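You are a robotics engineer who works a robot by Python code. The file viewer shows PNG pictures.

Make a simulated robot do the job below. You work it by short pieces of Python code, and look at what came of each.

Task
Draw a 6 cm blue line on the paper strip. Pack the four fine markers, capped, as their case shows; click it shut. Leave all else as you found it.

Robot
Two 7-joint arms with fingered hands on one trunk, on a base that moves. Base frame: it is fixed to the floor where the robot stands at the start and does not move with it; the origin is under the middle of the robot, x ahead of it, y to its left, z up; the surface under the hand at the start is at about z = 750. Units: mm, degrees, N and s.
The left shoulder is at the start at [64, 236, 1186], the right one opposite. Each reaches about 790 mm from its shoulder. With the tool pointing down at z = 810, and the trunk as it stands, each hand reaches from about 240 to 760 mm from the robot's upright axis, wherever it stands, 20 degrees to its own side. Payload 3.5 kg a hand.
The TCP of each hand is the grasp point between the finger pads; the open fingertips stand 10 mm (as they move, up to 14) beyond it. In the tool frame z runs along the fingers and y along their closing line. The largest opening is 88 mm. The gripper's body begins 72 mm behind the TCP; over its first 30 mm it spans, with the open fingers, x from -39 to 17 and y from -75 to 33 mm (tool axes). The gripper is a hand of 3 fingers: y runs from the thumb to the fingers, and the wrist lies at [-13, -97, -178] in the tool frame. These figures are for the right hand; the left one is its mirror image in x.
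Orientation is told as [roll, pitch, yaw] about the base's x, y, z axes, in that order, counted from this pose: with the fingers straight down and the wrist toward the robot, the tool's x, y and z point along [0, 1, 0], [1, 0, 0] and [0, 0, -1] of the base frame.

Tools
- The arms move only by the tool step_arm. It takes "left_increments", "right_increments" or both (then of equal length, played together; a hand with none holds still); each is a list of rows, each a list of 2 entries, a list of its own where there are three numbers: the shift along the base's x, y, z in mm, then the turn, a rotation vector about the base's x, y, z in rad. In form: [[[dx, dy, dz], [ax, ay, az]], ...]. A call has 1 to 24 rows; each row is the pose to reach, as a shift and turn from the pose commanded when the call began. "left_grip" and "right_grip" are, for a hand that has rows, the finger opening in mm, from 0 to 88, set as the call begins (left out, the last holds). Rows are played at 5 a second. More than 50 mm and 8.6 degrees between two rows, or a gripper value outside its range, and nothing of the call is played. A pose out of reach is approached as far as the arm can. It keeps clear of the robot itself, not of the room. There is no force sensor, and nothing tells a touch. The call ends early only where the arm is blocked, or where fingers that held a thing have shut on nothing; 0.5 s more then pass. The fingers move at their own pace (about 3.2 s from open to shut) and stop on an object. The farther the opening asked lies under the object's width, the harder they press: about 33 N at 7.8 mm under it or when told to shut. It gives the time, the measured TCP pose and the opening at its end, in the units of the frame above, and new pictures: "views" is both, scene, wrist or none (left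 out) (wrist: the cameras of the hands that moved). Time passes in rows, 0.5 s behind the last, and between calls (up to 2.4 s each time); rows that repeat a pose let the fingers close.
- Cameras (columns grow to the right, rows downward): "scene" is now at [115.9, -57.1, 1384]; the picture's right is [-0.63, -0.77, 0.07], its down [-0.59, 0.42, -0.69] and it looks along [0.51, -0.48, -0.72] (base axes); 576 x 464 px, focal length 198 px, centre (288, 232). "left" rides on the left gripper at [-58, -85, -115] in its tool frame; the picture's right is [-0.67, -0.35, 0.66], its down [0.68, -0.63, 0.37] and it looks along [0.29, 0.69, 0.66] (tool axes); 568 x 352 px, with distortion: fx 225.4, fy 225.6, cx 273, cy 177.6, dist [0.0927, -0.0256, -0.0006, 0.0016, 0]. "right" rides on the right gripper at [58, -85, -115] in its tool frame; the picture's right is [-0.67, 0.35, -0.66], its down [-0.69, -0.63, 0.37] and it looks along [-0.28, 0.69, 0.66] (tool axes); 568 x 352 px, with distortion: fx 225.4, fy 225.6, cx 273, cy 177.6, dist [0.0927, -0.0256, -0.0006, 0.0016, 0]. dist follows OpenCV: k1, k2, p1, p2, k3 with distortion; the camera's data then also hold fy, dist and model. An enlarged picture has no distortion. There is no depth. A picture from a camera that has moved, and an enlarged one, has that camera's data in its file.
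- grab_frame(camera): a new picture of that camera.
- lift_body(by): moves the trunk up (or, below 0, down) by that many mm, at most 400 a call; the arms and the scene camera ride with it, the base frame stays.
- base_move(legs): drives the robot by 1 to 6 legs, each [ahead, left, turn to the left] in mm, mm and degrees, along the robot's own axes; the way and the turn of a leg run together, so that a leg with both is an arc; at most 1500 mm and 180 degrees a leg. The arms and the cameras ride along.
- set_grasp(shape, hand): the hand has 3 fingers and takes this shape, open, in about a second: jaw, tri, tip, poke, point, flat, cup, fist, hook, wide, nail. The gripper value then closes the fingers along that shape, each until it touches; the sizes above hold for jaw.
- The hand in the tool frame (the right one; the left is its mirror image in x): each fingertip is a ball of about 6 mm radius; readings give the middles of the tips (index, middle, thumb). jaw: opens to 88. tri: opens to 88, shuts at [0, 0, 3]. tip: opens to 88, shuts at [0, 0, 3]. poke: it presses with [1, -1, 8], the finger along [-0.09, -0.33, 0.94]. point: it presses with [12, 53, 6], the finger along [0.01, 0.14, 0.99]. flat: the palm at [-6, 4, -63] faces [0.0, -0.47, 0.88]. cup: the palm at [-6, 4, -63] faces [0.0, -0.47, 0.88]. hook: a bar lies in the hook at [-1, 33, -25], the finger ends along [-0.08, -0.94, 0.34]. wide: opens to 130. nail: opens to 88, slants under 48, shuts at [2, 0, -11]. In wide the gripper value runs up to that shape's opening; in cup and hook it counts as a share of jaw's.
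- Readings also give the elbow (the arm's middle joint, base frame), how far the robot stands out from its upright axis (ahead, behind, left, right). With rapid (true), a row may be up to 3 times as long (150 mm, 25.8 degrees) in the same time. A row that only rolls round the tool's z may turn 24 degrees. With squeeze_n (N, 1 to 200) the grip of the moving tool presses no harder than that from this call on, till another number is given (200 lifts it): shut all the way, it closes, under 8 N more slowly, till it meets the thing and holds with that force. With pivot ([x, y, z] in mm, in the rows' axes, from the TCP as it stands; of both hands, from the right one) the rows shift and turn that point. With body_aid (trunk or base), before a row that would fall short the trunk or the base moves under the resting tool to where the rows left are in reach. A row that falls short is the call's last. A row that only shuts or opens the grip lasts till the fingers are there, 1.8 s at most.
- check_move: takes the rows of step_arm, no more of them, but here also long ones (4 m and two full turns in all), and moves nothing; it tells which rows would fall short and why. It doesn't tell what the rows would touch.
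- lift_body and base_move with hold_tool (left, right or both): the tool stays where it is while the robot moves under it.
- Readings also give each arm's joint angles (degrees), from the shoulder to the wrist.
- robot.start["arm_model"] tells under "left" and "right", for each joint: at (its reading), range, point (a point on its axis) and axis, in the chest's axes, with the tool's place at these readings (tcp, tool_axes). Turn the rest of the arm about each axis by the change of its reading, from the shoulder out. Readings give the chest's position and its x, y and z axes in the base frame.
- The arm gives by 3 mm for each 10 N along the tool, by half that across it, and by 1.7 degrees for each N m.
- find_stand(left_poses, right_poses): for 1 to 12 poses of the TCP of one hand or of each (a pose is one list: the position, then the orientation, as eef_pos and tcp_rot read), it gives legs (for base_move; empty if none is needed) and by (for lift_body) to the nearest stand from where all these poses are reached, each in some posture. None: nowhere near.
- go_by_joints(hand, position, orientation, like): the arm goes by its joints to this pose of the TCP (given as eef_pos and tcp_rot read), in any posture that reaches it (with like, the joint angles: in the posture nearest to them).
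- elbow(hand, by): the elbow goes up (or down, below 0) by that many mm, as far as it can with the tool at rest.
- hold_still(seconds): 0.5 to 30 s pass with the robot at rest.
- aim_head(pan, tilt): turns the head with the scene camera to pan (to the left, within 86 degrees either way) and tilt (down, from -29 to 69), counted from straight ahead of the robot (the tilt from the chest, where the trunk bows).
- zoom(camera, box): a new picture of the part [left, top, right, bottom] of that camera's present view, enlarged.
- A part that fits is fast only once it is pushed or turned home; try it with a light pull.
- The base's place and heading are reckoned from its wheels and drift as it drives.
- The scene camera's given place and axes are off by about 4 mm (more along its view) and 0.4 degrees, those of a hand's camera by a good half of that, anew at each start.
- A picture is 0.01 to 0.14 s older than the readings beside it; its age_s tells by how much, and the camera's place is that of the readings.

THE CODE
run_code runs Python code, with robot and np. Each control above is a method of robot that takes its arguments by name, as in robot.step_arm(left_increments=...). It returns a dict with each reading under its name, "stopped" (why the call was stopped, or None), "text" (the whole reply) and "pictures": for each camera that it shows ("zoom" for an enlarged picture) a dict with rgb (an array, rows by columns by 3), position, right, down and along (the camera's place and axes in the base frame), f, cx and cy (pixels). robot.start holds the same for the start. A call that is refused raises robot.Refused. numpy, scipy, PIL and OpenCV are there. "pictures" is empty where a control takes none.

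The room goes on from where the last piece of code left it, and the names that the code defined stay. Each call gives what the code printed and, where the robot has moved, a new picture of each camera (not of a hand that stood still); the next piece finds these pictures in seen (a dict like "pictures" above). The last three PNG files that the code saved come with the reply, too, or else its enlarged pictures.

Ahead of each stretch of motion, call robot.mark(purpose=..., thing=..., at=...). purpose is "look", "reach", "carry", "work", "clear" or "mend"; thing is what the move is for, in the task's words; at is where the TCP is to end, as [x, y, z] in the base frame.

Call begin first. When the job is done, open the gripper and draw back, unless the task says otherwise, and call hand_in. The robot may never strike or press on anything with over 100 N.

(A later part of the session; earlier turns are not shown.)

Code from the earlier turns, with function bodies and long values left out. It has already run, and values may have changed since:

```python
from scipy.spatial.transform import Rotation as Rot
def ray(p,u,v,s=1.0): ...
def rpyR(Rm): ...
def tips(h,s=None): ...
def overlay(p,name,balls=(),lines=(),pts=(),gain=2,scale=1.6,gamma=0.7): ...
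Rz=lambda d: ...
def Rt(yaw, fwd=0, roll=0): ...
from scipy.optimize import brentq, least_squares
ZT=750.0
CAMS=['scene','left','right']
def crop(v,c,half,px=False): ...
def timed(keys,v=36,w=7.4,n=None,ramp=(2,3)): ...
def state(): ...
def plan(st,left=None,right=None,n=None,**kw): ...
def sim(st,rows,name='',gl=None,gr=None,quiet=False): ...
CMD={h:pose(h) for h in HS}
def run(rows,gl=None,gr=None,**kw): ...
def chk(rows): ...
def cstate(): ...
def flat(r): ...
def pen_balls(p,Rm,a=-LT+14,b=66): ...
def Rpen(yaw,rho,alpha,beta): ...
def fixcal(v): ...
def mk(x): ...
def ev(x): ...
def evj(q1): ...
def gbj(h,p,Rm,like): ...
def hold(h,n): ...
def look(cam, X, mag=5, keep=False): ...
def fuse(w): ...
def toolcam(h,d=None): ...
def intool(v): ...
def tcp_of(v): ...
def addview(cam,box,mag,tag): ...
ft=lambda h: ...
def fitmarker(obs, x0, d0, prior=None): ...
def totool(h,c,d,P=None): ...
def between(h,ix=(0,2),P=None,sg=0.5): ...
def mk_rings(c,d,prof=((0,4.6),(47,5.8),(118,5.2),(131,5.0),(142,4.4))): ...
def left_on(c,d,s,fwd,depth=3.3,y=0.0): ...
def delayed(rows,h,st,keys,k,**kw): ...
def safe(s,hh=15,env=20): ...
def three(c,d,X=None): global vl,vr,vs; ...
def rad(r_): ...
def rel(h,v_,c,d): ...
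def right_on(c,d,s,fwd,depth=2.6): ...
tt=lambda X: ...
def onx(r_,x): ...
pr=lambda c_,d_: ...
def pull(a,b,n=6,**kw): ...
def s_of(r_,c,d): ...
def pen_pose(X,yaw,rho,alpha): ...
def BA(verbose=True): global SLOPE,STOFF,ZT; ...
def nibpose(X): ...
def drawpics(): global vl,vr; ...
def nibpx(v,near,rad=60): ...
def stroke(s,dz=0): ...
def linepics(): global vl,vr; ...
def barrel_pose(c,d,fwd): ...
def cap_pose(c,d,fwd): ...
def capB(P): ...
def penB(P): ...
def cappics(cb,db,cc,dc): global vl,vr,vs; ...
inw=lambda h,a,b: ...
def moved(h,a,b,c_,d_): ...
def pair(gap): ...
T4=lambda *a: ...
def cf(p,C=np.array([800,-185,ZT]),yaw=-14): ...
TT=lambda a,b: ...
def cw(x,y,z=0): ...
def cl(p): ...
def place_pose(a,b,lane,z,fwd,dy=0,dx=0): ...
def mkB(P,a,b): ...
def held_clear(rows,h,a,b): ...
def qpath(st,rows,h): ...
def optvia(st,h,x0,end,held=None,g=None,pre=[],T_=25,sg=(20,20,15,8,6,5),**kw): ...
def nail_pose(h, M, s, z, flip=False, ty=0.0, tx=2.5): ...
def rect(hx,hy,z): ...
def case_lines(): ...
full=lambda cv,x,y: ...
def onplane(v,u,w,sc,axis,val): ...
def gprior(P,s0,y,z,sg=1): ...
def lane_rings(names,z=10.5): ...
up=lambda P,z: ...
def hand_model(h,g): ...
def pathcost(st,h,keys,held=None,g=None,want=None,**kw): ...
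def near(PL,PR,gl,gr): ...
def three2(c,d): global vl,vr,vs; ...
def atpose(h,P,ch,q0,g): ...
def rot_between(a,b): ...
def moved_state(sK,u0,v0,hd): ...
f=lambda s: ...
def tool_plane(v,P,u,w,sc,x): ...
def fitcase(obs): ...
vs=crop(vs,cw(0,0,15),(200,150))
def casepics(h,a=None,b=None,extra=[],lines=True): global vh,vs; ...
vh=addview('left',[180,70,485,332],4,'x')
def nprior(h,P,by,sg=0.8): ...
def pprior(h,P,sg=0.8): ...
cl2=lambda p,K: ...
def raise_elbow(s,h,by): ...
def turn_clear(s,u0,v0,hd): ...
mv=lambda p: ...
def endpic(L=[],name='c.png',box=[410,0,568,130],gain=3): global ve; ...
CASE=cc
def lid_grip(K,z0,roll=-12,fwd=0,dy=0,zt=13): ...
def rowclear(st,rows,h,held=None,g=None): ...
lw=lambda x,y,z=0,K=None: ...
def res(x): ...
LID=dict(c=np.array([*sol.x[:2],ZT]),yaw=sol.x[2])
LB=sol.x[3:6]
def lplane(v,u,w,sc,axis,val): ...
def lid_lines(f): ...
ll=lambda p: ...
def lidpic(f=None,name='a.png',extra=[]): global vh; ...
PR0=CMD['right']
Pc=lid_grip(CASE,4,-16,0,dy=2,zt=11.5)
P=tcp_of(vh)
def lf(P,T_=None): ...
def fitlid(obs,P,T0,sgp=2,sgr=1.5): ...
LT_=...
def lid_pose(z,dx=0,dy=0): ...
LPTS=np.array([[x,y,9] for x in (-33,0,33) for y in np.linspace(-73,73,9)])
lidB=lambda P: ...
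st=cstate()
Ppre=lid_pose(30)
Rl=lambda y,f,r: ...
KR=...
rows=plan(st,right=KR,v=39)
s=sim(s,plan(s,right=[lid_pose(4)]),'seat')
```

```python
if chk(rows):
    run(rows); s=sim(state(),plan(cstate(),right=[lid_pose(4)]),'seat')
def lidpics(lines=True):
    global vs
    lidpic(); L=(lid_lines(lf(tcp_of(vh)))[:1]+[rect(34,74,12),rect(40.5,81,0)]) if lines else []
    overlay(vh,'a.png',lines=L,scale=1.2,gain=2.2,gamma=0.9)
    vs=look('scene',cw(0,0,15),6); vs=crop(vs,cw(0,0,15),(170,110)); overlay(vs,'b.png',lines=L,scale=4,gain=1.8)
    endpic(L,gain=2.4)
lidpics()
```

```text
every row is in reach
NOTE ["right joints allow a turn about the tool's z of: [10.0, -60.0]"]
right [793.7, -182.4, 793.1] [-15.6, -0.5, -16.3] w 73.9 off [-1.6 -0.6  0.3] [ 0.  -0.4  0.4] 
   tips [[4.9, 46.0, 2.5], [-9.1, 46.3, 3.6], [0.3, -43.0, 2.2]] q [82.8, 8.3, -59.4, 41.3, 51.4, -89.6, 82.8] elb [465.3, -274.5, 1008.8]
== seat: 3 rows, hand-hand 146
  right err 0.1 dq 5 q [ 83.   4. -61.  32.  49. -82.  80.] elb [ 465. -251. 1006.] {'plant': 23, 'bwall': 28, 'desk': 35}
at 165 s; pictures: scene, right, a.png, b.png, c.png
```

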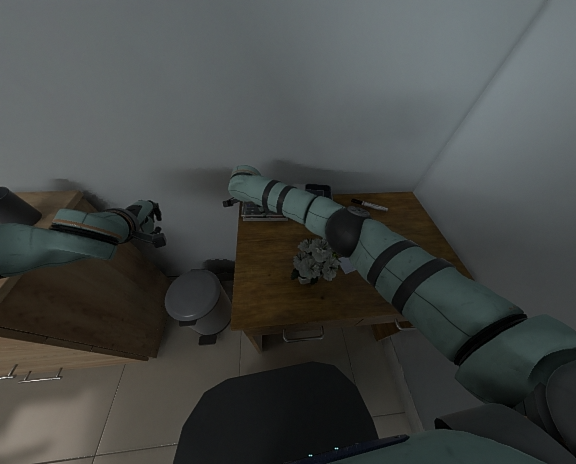

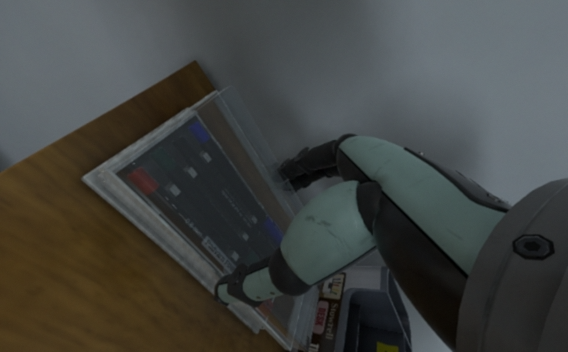

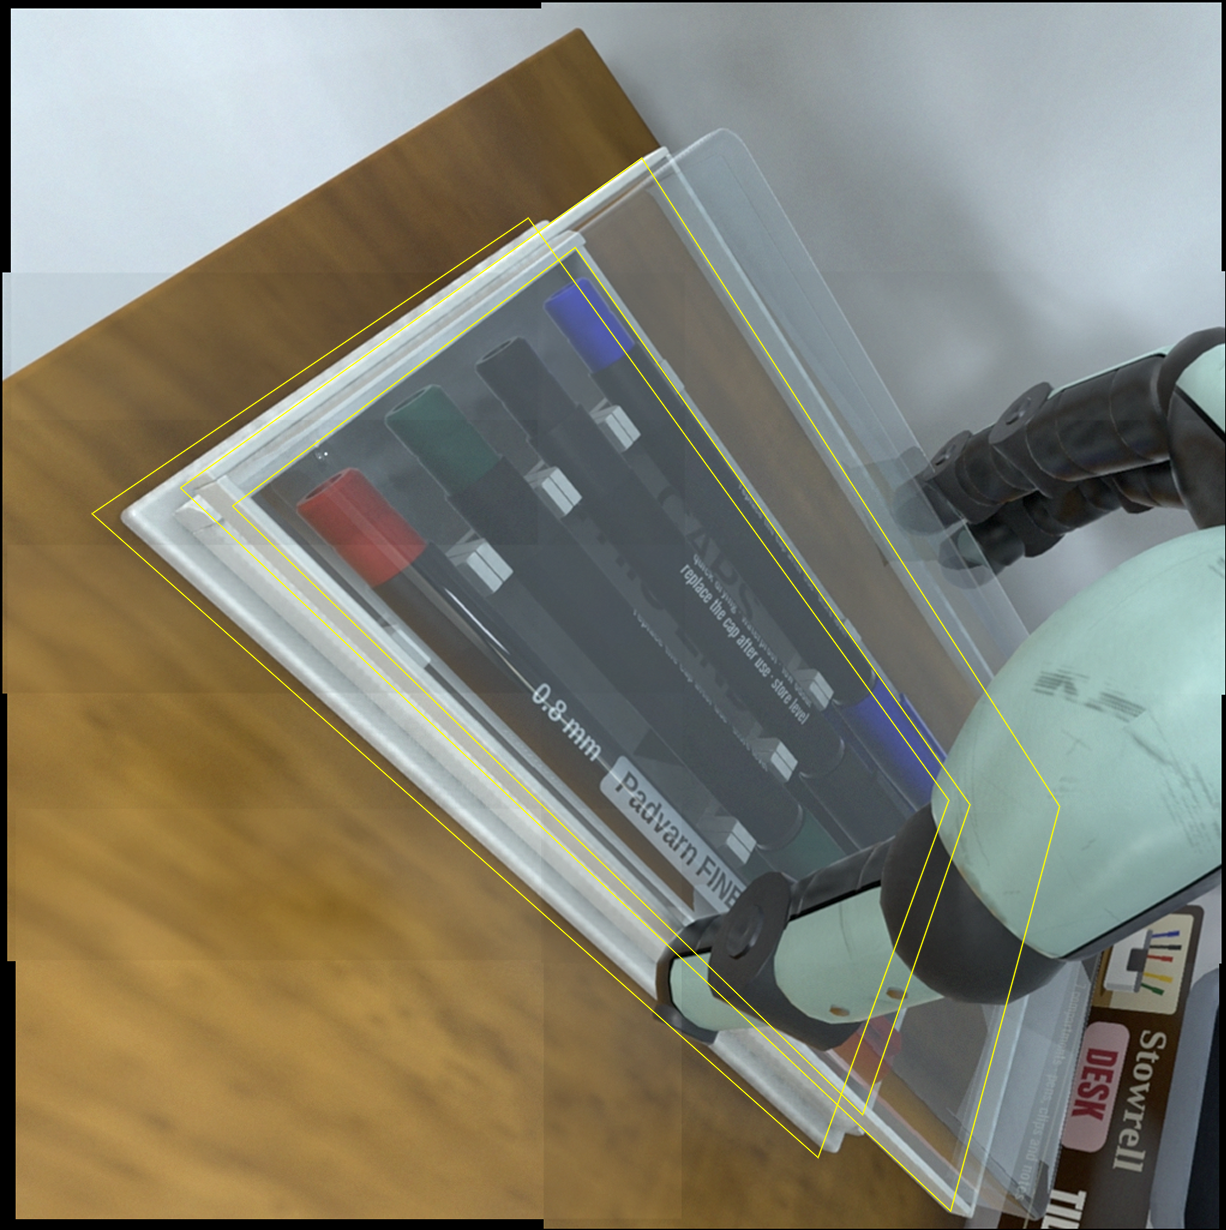

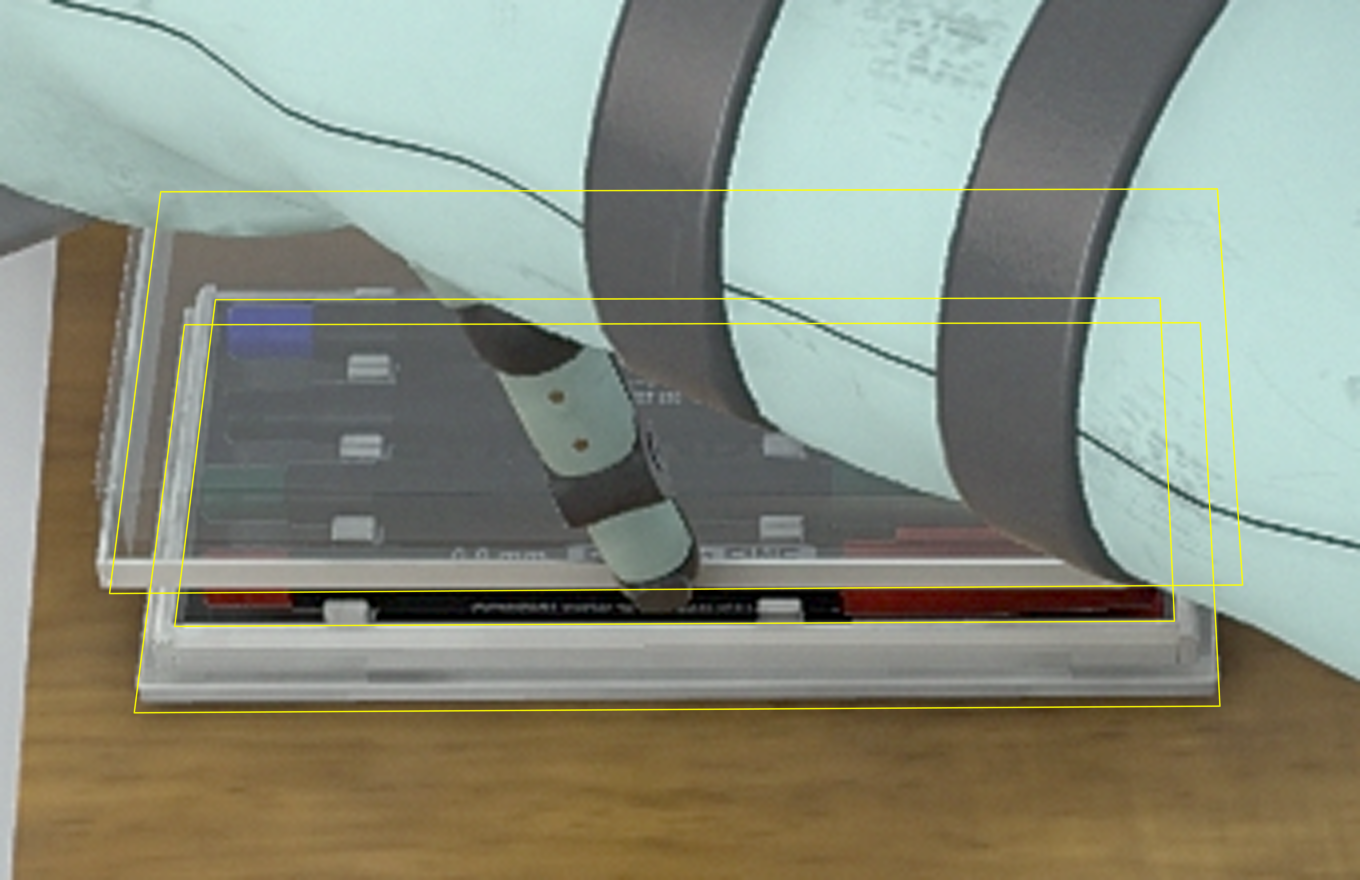

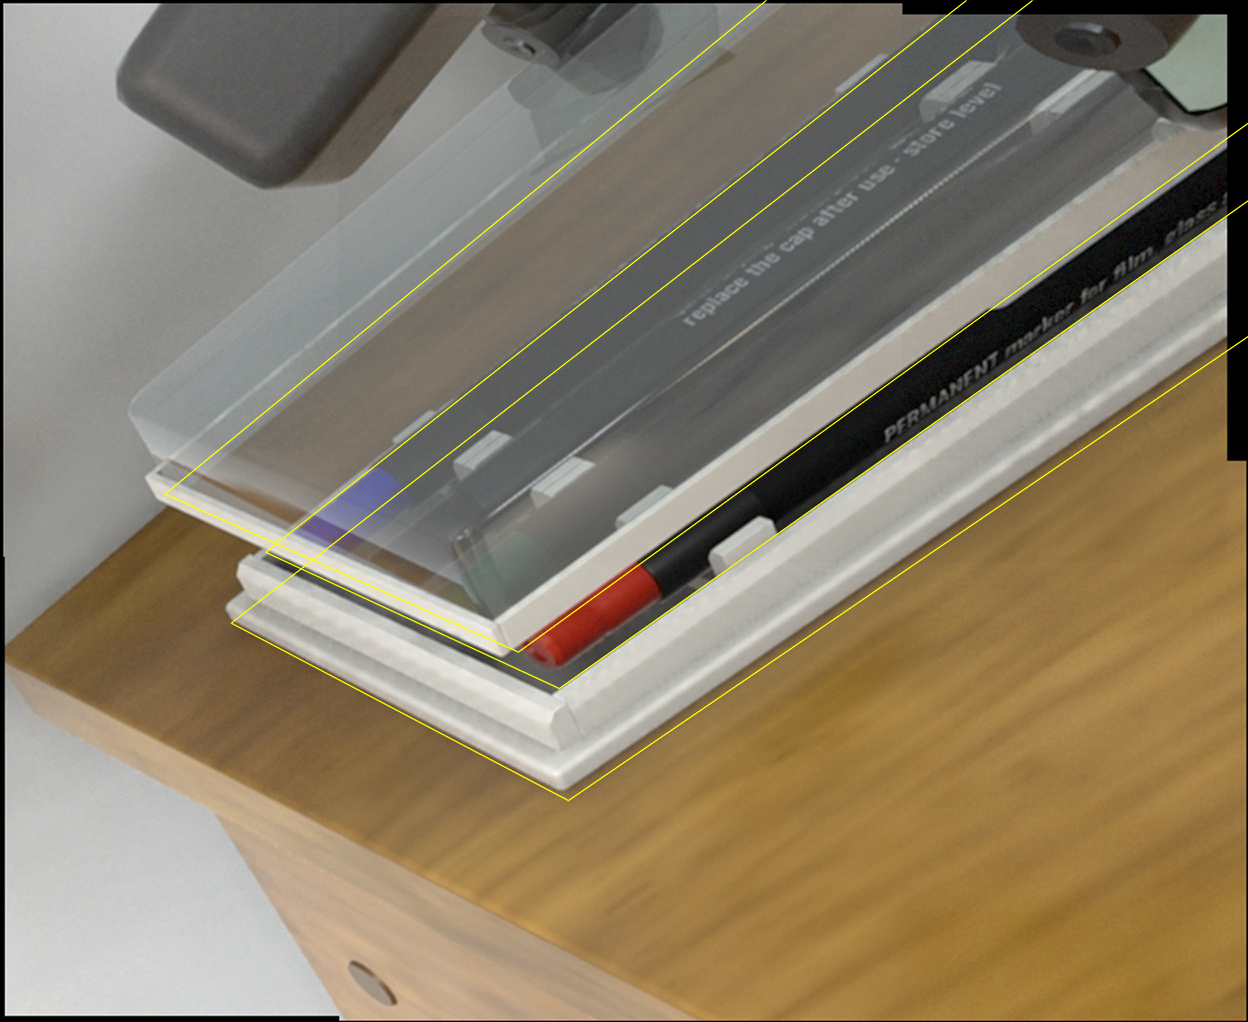

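```python
def jointfit(OC,OL,OE=[]):
    vws=[vh,vs,ve]; scl=[1.2,4,1.6]; P=tcp_of(vh); L0=(P[0]+P[1]@LT_[0],P[1]@LT_[1])
    def un(x):
        return (np.r_[x[:2]+CASE['c'][:2],ZT],Rz(CASE['yaw']+x[2])),(L0[0]+x[3:6],Rot.from_rotvec(np.radians(x[6:9])).as_matrix()@L0[1])
    def rr(x,i,px):
        o,e=ray(vws[i],*px,scl[i]); y=x[9+6*i:15+6*i]; return o+y[:3],Rot.from_rotvec(np.radians(y[3:])).apply(e)
    def res(x):
        C,L=un(x); r=[]; sg=[.3,.4,.35]
        for i,px,m in OC: o,e=rr(x,i,px); r.append(np.cross(C[0]+C[1]@np.array(m,float)-o,e)/sg[i])
        for i,px,m in OL: o,e=rr(x,i,px); r.append(np.cross(L[0]+L[1]@(np.array(m)*LB)-o,e)/sg[i])
        for i,px,m,which in OE:
            F_=L if which=='lid' else C; o,e=rr(x,i,px); n=np.cross(e,F_[1][:,1]); r.append([(F_[0]+F_[1]@(np.array(m)*(LB if which=='lid' else 1))-o)@n/np.linalg.norm(n)/sg[i]])
        return np.concatenate(r+[x[9:]/np.tile([.8,.8,.8,.12,.12,.12],3)])
    sol=least_squares(res,np.zeros(27)); C,L=un(sol.x)
    rel_=C[1].T@(L[0]-C[0]); rv=np.degrees(Rot.from_matrix(C[1].T@L[1]).as_rotvec())
    print('lid in case frame',rel_,np.round(rv,2).tolist(),'case change',sol.x[:3],'resid',np.abs(sol.fun).max().round(1)); return C,L
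C,L=jointfit([(0,(250,499),(-34,74,12)),(0,(576,247),(34,74,12)),(1,(178,624),(-34,74,12)),(1,(1172,620),(-34,-74,12)),(1,(214,296),(34,74,12)),(2,(553,691),(-34,74,12)),(2,(258,555),(34,74,12))],
 [(0,(202,479),(-1,1,1)),(0,(665,147),(1,1,1)),(0,(975,1218),(-1,-1,1)),(1,(98,589),(-1,1,0)),(2,(502,657),(-1,1,0)),(2,(490,628),(-1,1,1)),(2,(154,494),(1,1,0)),(2,(143,477),(1,1,1))],
 [(1,(1050,584),(-1,0,0),'lid'),(2,(1227,150),(-1,0,0),'lid'),(2,(1227,218),(-34,0,12),'case')])
Lc=(CMD['right'][0]+CMD['right'][1]@LT_[0],CMD['right'][1]@LT_[1]); print('by command',C[1].T@(Lc[0]-C[0]))
```

```text
lid in case frame [-3.9 -0.5 31.4] [0.45, -0.08, 0.24] case change [ 1.3 -0.4 -0. ] resid 2.6
by command [-1.4  0.1 30. ]
at 165 s; pictures: none, as the robot has not moved
```

```python
CASE=dict(c=C[0],yaw=np.degrees(np.arctan2(C[1][1,0],C[1][0,0])))
Rc_=Rot.from_rotvec(np.radians(C[1]@np.array([-0.35,0.1,-0.2]))).as_matrix()
P=(CMD['right'][0]+C[1]@np.array([3.3,-0.3,-16.5]),Rc_@CMD['right'][1])
rows={'right':timed([CMD['right'],(P[0]+np.array([0,0,8]),P[1]),P],v=7,ramp=(1,2))}
run(rows); lidpics(False)
```

```text
NOTE ["right joints allow a turn about the tool's z of: [10.0, -60.0]"]
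right [799.3, -183.2, 775.4] [-16.2, -0.1, -16.8] w 73.9 off [ 0.9 -0.2 -0.9] [-0.1  0.   0.1] 
   tips [[4.9, 46.0, 2.5], [-9.1, 46.3, 3.6], [0.3, -43.0, 2.2]] q [83.5, 5.0, -60.5, 33.6, 49.7, -84.4, 80.2] elb [466.7, -255.3, 1009.5]
at 166 s; pictures: scene, right, a.png, b.png, c.png
```

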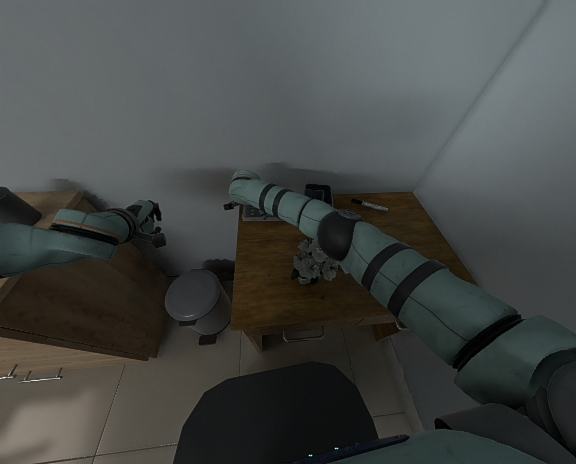

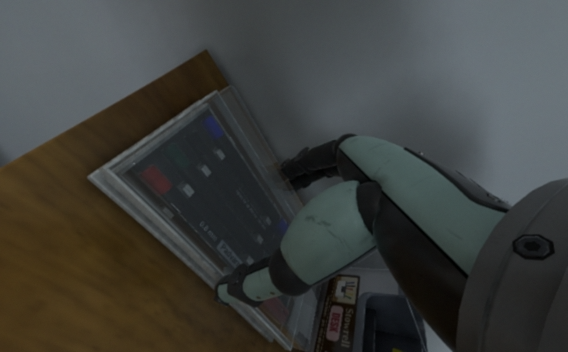

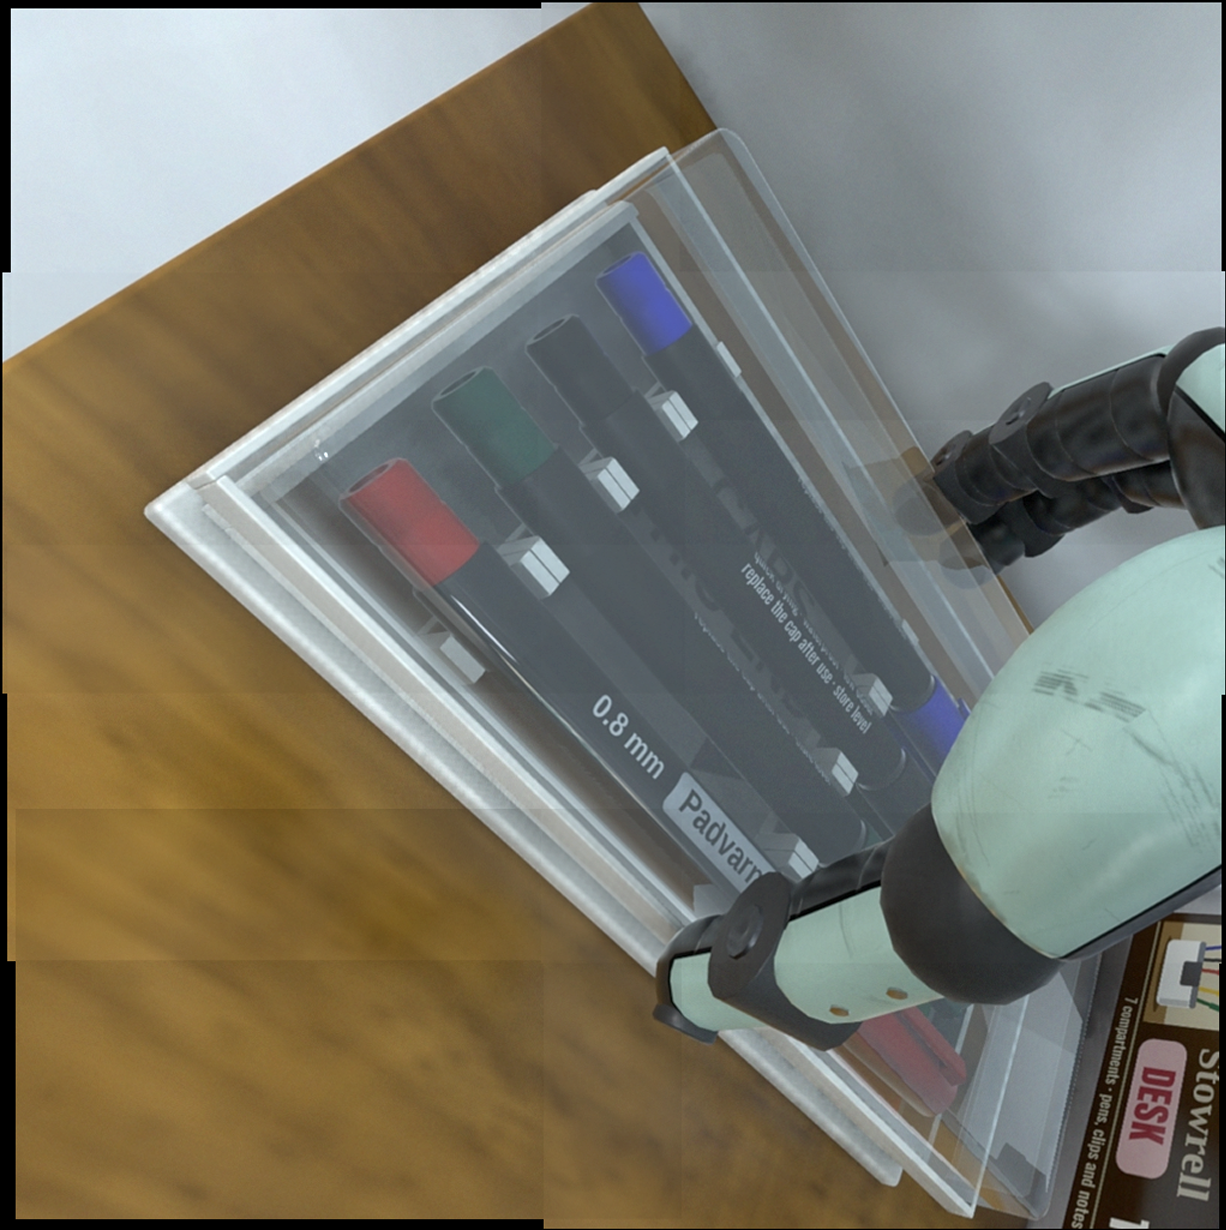

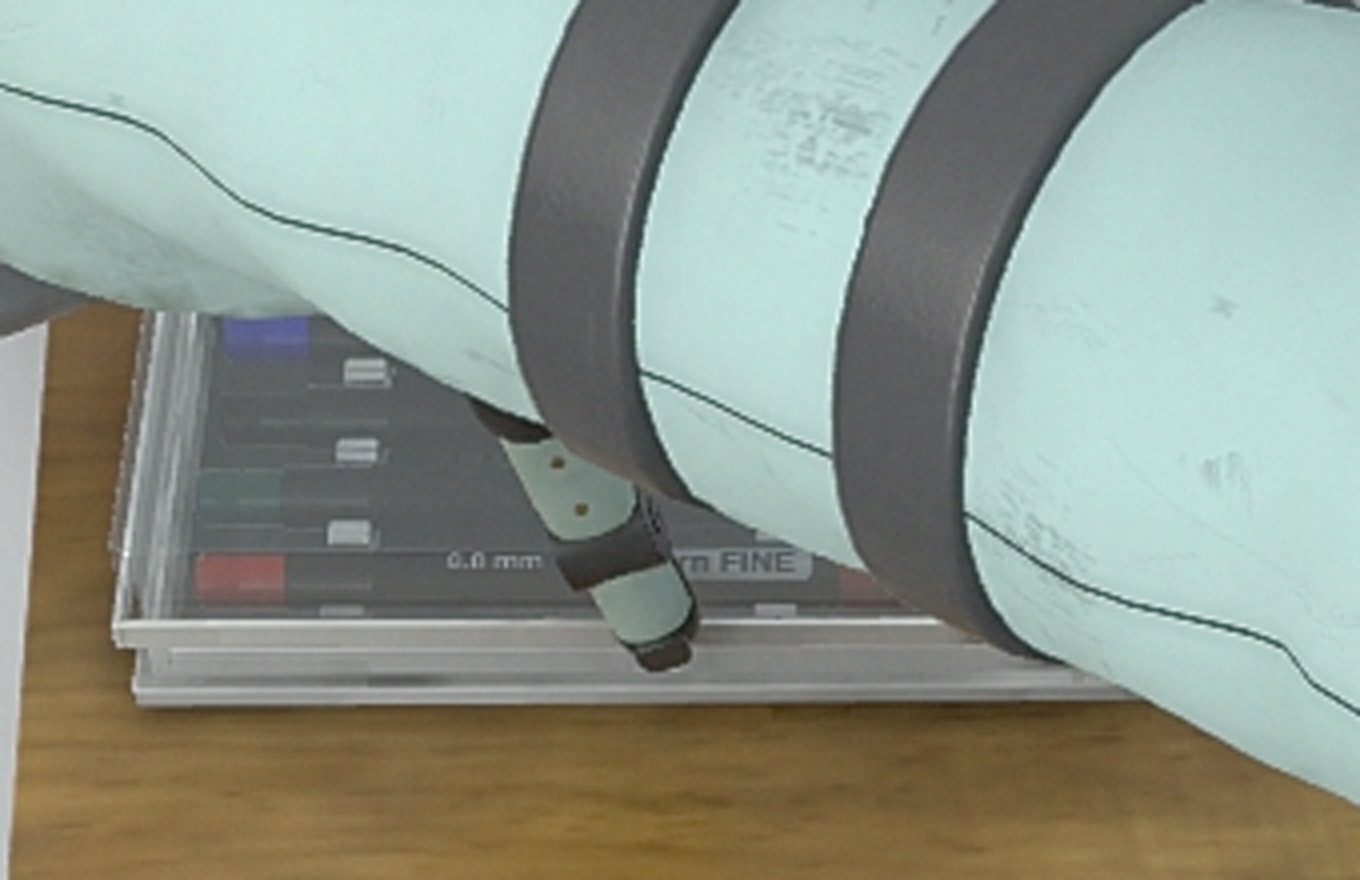

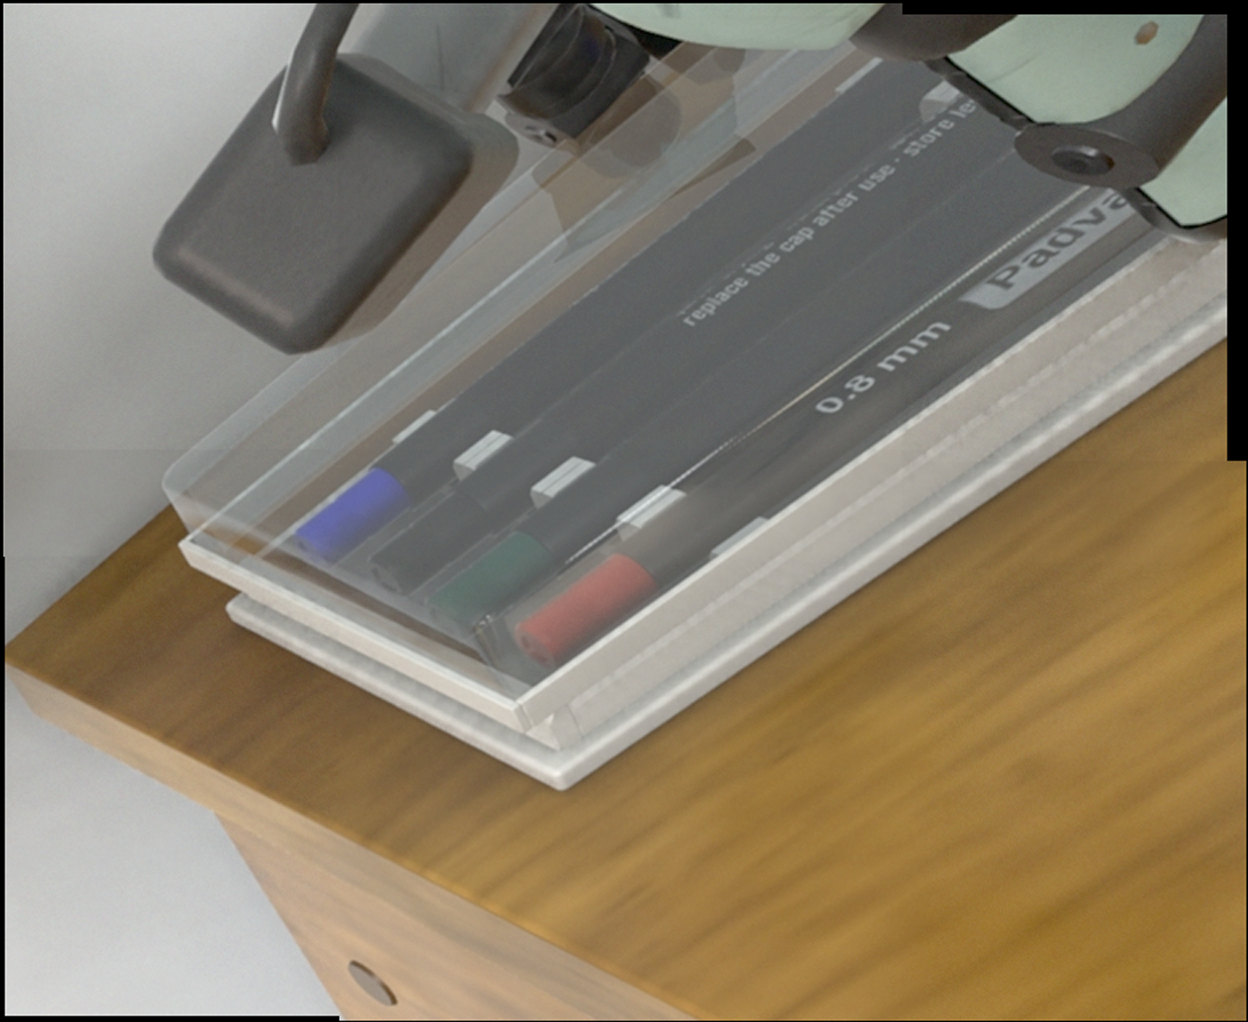

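```python
OL=[(0,(202,479),(-1,1,1)),(0,(665,147),(1,1,1)),(0,(973,1218),(-1,-1,1)),(1,(113,647),(-1,1,0)),(1,(112,620),(-1,1,1)),(2,(524,735),(-1,1,0)),(2,(514,709),(-1,1,1)),(2,(189,563),(1,1,0)),(2,(178,545),(1,1,1))]
OE=[(1,(950,643),(-1,0,0),'lid'),(1,(900,619),(-1,0,1),'lid'),(2,(1130,268),(-1,0,1),'lid')]
for bx,by in ((39.2,79.2),(39.7,79.7),(40.2,80.2)):
    b=bx-0.3; b2=by-0.3
    OC=[(0,(282,503),(-34,74,12)),(0,(631,222),(34,74,12)),(2,(553,691),(-34,74,12)),(2,(258,555),(34,74,12)),(0,(144,513),(-b,b2,0.5)),(0,(893,1186),(-b,-b2,0.8)),(2,(562,790),(-b,b2,0.4)),(2,(232,619),(b,b2,0.5)),(1,(134,705),(-b,b2,0.4))]
    C,L=jointfit(OC,OL,OE+[(1,(1100,701),(-bx,0,0.4),'case'),(2,(1227,334),(-bx,0,0.4),'case')])
```

```text
lid in case frame [ 2.2 -1.5 12.1] [0.27, 0.46, -0.08] case change [-0.3  1.9  0.1] resid 3.4
lid in case frame [ 1.6 -1.2 12.5] [0.2, 0.37, -0.19] case change [0.3 1.4 0.2] resid 3.1
lid in case frame [ 1.  -0.9 12.9] [0.12, 0.27, -0.3] case change [0.8 0.9 0.2] resid 2.8
at 166 s; pictures: none, as the robot has not moved
```

```python
Rc_=Rot.from_rotvec(np.radians(C[1]@np.array([-0.15,-0.25,0.15]))).as_matrix()
P0=(CMD['right'][0]+C[1]@np.array([-1.3,0.8,0]),Rc_@CMD['right'][1]); Pseat=up(P0,-8.6)
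rows={'right':[up(P0,z) for z in (-0.5,-2.5,-5,-7.5,-9.5)]}
robot.mark(purpose='carry',thing='case lid',at=[float(x) for x in Pseat[0]])
run(rows); lidpics(False)
```

```text
NOTE ["right joints allow a turn about the tool's z of: [0.0, -50.0]"]
right [796.5, -183.8, 769.6] [-16.2, -0.2, -16.9] w 73.8 off [-0.9 -2.   2.8] [ 0.1  0.1 -0.1] 
   tips [[6.1, 45.5, 3.4], [-9.4, 46.4, 2.7], [-1.3, -42.7, 1.4]] q [83.5, 3.8, -60.9, 31.0, 48.9, -82.3, 79.4] elb [463.1, -247.6, 1009.3]
at 167 s; pictures: scene, right, a.png, b.png, c.png
```

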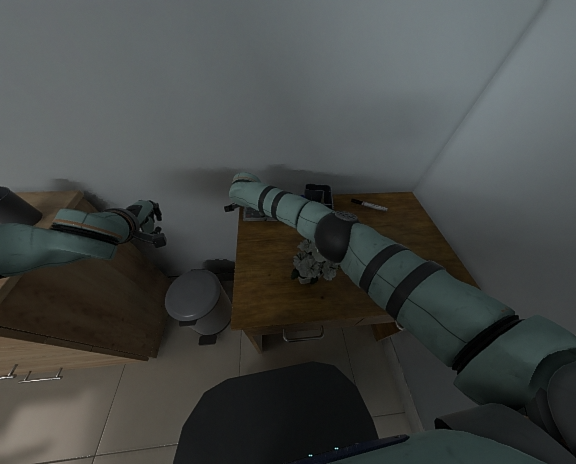

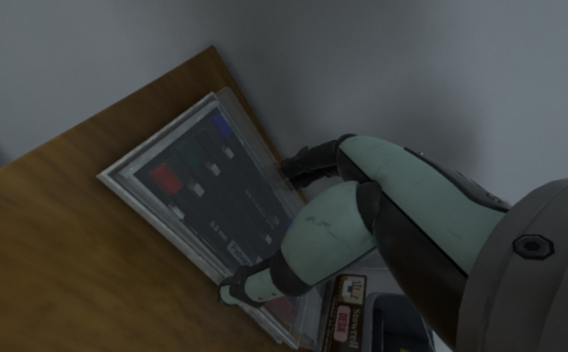

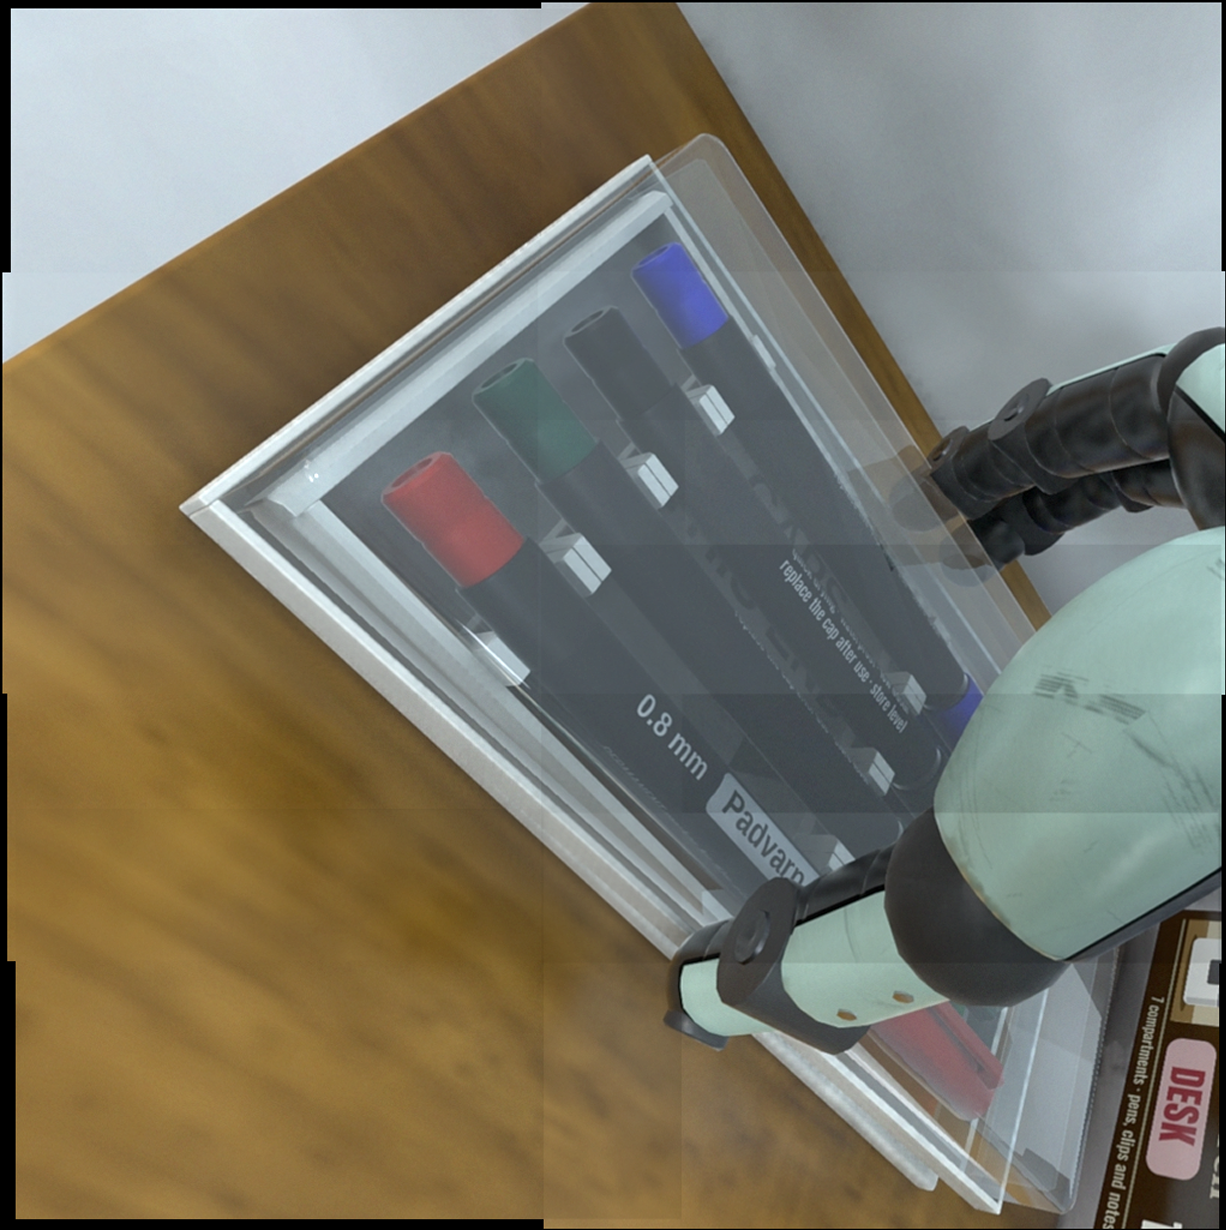

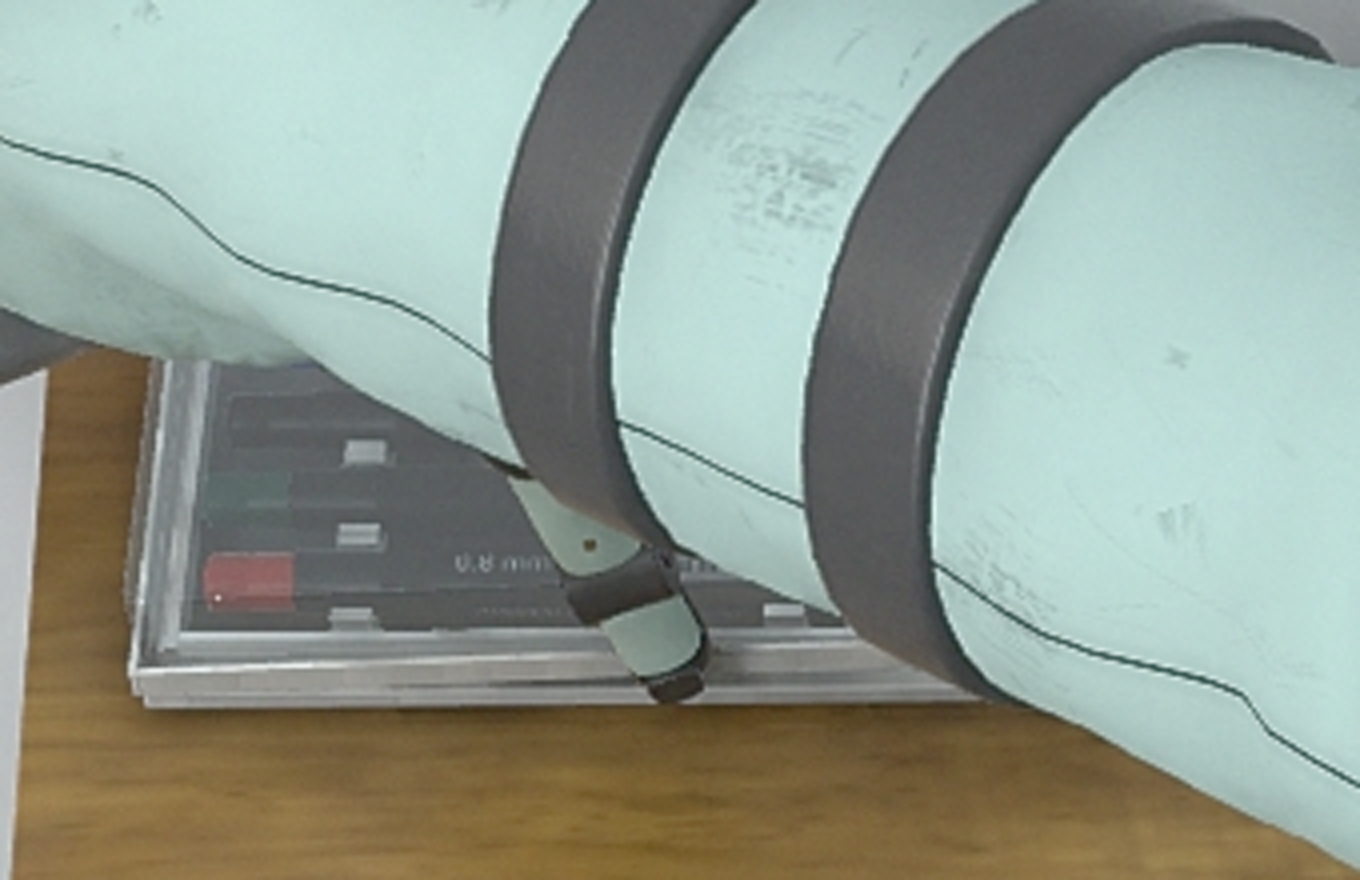

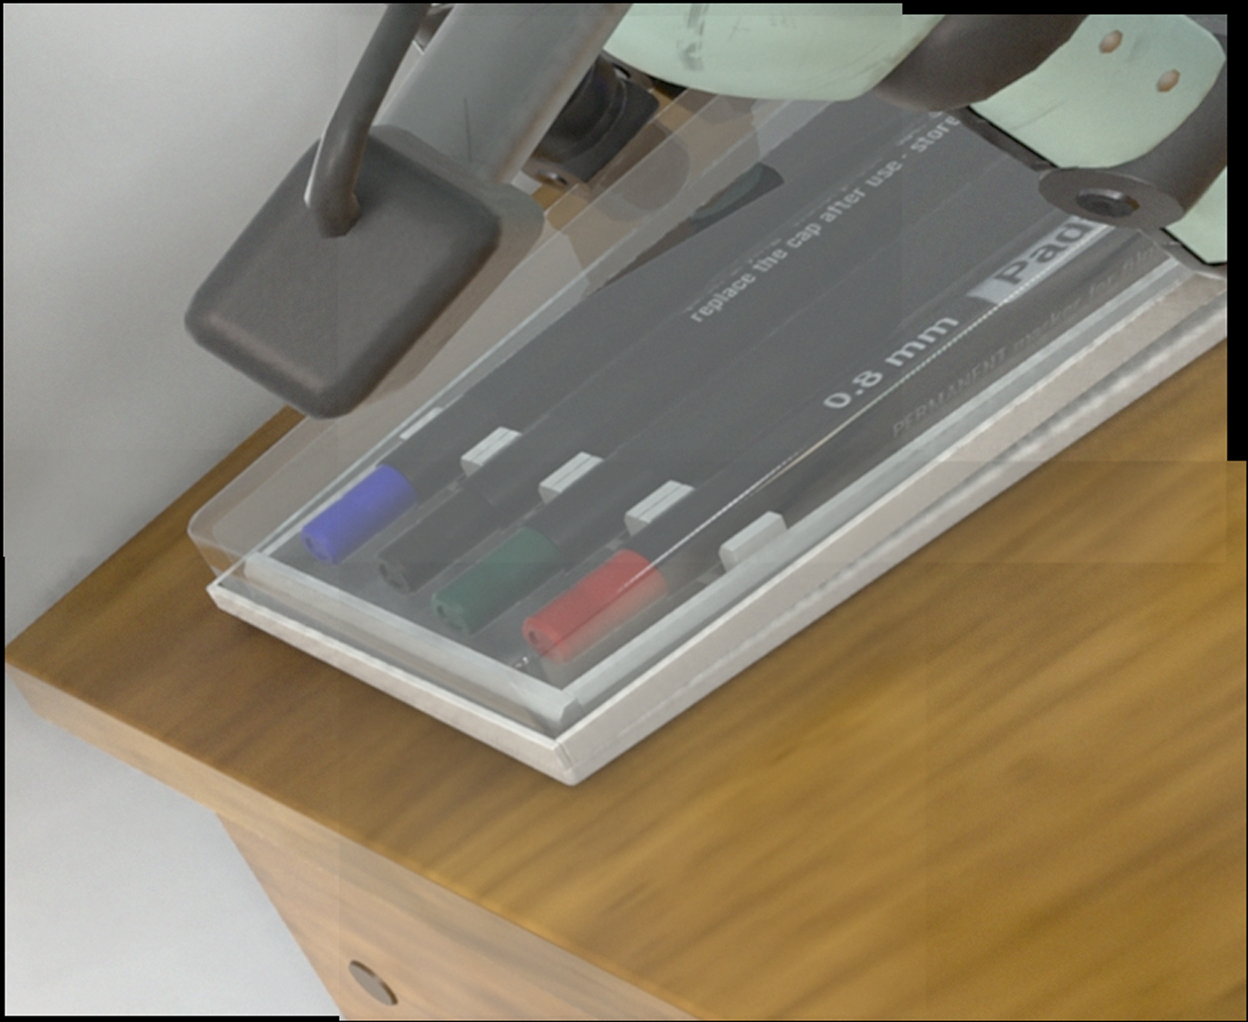

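```python
b=39.4; b2=79.4
OL=[(0,(197,497),(-1,1,1)),(0,(179,508),(-1,1,0)),(0,(648,154),(1,1,1)),(0,(1000,1216),(-1,-1,1)),(1,(131,693),(-1,1,0)),(1,(130,666),(-1,1,1)),(2,(565,772),(-1,1,0)),(2,(555,744),(-1,1,1)),(2,(217,608),(1,1,0)),(2,(206,590),(1,1,1))]
OE=[(1,(850,641),(-1,0,1),'lid'),(2,(1150,292),(-1,0,1),'lid')]
OC=[(0,(321,501),(-34,74,12)),(0,(666,212),(34,74,12)),(2,(563,688),(-34,74,12)),(2,(267,552),(34,74,12)),(0,(931,1190),(-b,-b2,0.8)),(2,(572,786),(-b,b2,0.4)),(1,(144,708),(-b,b2,0.4)),(1,(182,630),(-34,74,12))]
C,L=jointfit(OC,OL,OE+[(1,(950,705),(-39.7,0,0.4),'case'),(2,(1227,334),(-39.7,0,0.4),'case')])
z1=look('right',cw(-35,-75,10),6); overlay(z1,'a.png',scale=2.2,gain=2.5,gamma=0.9)
z2=look('left',cw(30,-50,14),6); overlay(z2,'b.png',scale=2.2,gain=3,gamma=0.9)
```

```text
lid in case frame [ 1.  -0.5  6.8] [-1.51, 1.62, 0.47] case change [-1.  -0.5  0.5] resid 3.3
at 167 s; pictures: a.png, b.png
```

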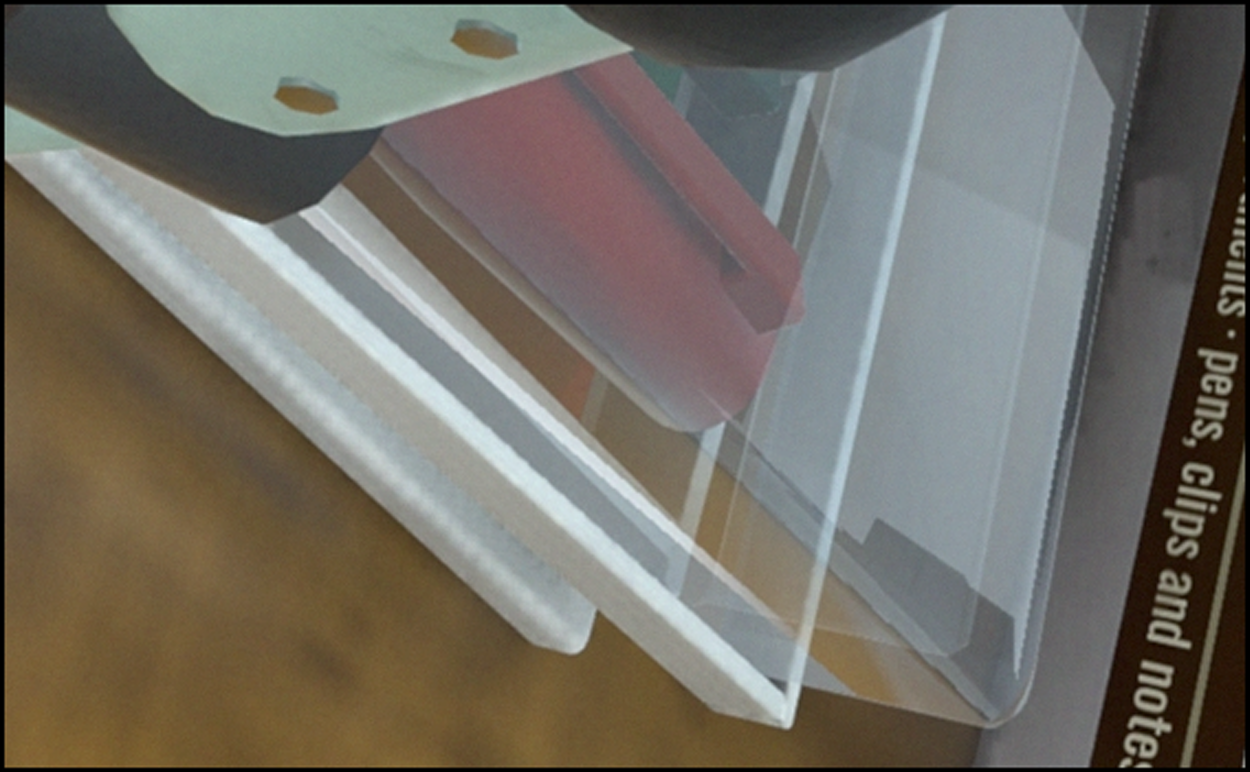

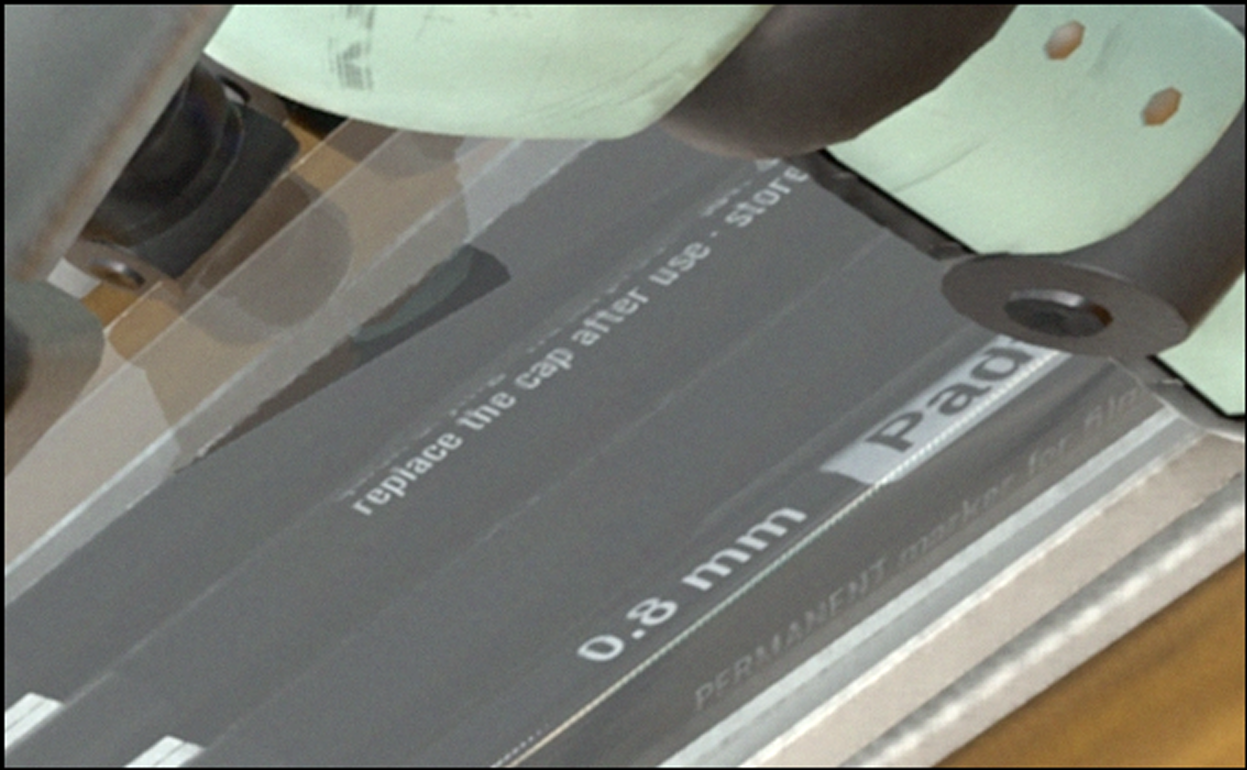

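```python
def jointfit2(OC,OL,OE,vws,scl,sgs):
    P=tcp_of(vh); L0=(P[0]+P[1]@LT_[0],P[1]@LT_[1]); cam=[CAMS.index(v.get('cam','scene')) for v in vws]
    def un(x): return (np.r_[x[:2]+CASE['c'][:2],ZT],Rz(CASE['yaw']+x[2])),(L0[0]+x[3:6],Rot.from_rotvec(np.radians(x[6:9])).as_matrix()@L0[1])
    def rr(x,i,px):
        o,e=ray(vws[i],*px,scl[i]); y=x[9+6*cam[i]:15+6*cam[i]]; return o+y[:3],Rot.from_rotvec(np.radians(y[3:])).apply(e)
    def cm(x,m):
        m=np.array(m,float); return m+np.sign(m)*(x[27:30] if m[2]>8 else np.r_[x[30:32],0])
    def res(x,pr=False):
        C,L=un(x); r=[]; lb=LB+x[32:35]
        for i,px,m in OC: o,e=rr(x,i,px); r.append(np.cross(C[0]+C[1]@cm(x,m)-o,e)/sgs[i])
        for i,px,m in OL: o,e=rr(x,i,px); r.append(np.cross(L[0]+L[1]@(np.array(m)*lb)-o,e)/sgs[i])
        for i,px,m,which in OE:
            F_=L if which=='lid' else C; o,e=rr(x,i,px); n=np.cross(e,F_[1][:,1]); r.append([(F_[0]+F_[1]@(np.array(m)*lb if which=='lid' else cm(x,m))-o)@n/np.linalg.norm(n)/sgs[i]])
        if pr: print([round(float(np.linalg.norm(a)),1) for a in r])
        return np.concatenate(r+[x[9:27]/np.tile([1,1,1,.15,.15,.15],3),x[27:]/0.6])
    sol=least_squares(res,np.zeros(35)); C,L=un(sol.x); res(sol.x,True); lb=LB+sol.x[32:35]
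    print('lid in case frame',C[1].T@(L[0]-C[0]),np.round(np.degrees(Rot.from_matrix(C[1].T@L[1]).as_rotvec()),2).tolist(),'dims',sol.x[27:])
    print('corner offsets NL,NR,FL,FR',[C[1].T@(L[0]+L[1]@(np.array(m)*lb)-C[0])-np.array(m)*lb for m in ((-1,1,0),(-1,-1,0),(1,1,0),(1,-1,0))]); return C,L
C,L=jointfit2(OC+[(3,(540,646),(-b,-b2+0.4,0.5))],OL+[(3,(791,728),(-1,-1,1)),(3,(716,712),(-1,-1,0))],OE+[(1,(950,705),(-39.7,0,0.4),'case'),(2,(1227,334),(-39.7,0,0.4),'case'),(3,(200,338),(-39.7,0,0.6),'case')],[vh,vs,ve,z1],[1.2,4,1.6,2.2],[.3,.4,.35,.25])
z3=look('right',cw(-35,72,8),6); overlay(z3,'a.png',scale=2.2,gain=2.3,gamma=0.9)
z4=look('left',cw(-10,75,8),6); overlay(z4,'b.png',scale=2.2,gain=2.6,gamma=0.9)
```

```text
[0.6, 0.2, 0.9, 0.6, 3.4, 0.3, 0.5, 0.7, 1.7, 0.5, 0.4, 0.3, 0.8, 1.0, 1.6, 1.6, 1.5, 0.8, 0.6, 0.8, 0.2, 0.9, 1.9, 1.5, 0.1, 0.0]
lid in case frame [0.4 0.7 7.6] [-1.9, 1.67, 0.42] dims [-0.   0.3 -0.4  0.1  1.1  0.  -0.7  0.1]
corner offsets NL,NR,FL,FR [array([-0.2,  0.3,  6.1]), array([ 1. ,  0.4, 11.5]), array([-0.3,  0.9,  3.7]), array([1., 1., 9.])]
at 167 s; pictures: a.png, b.png
```

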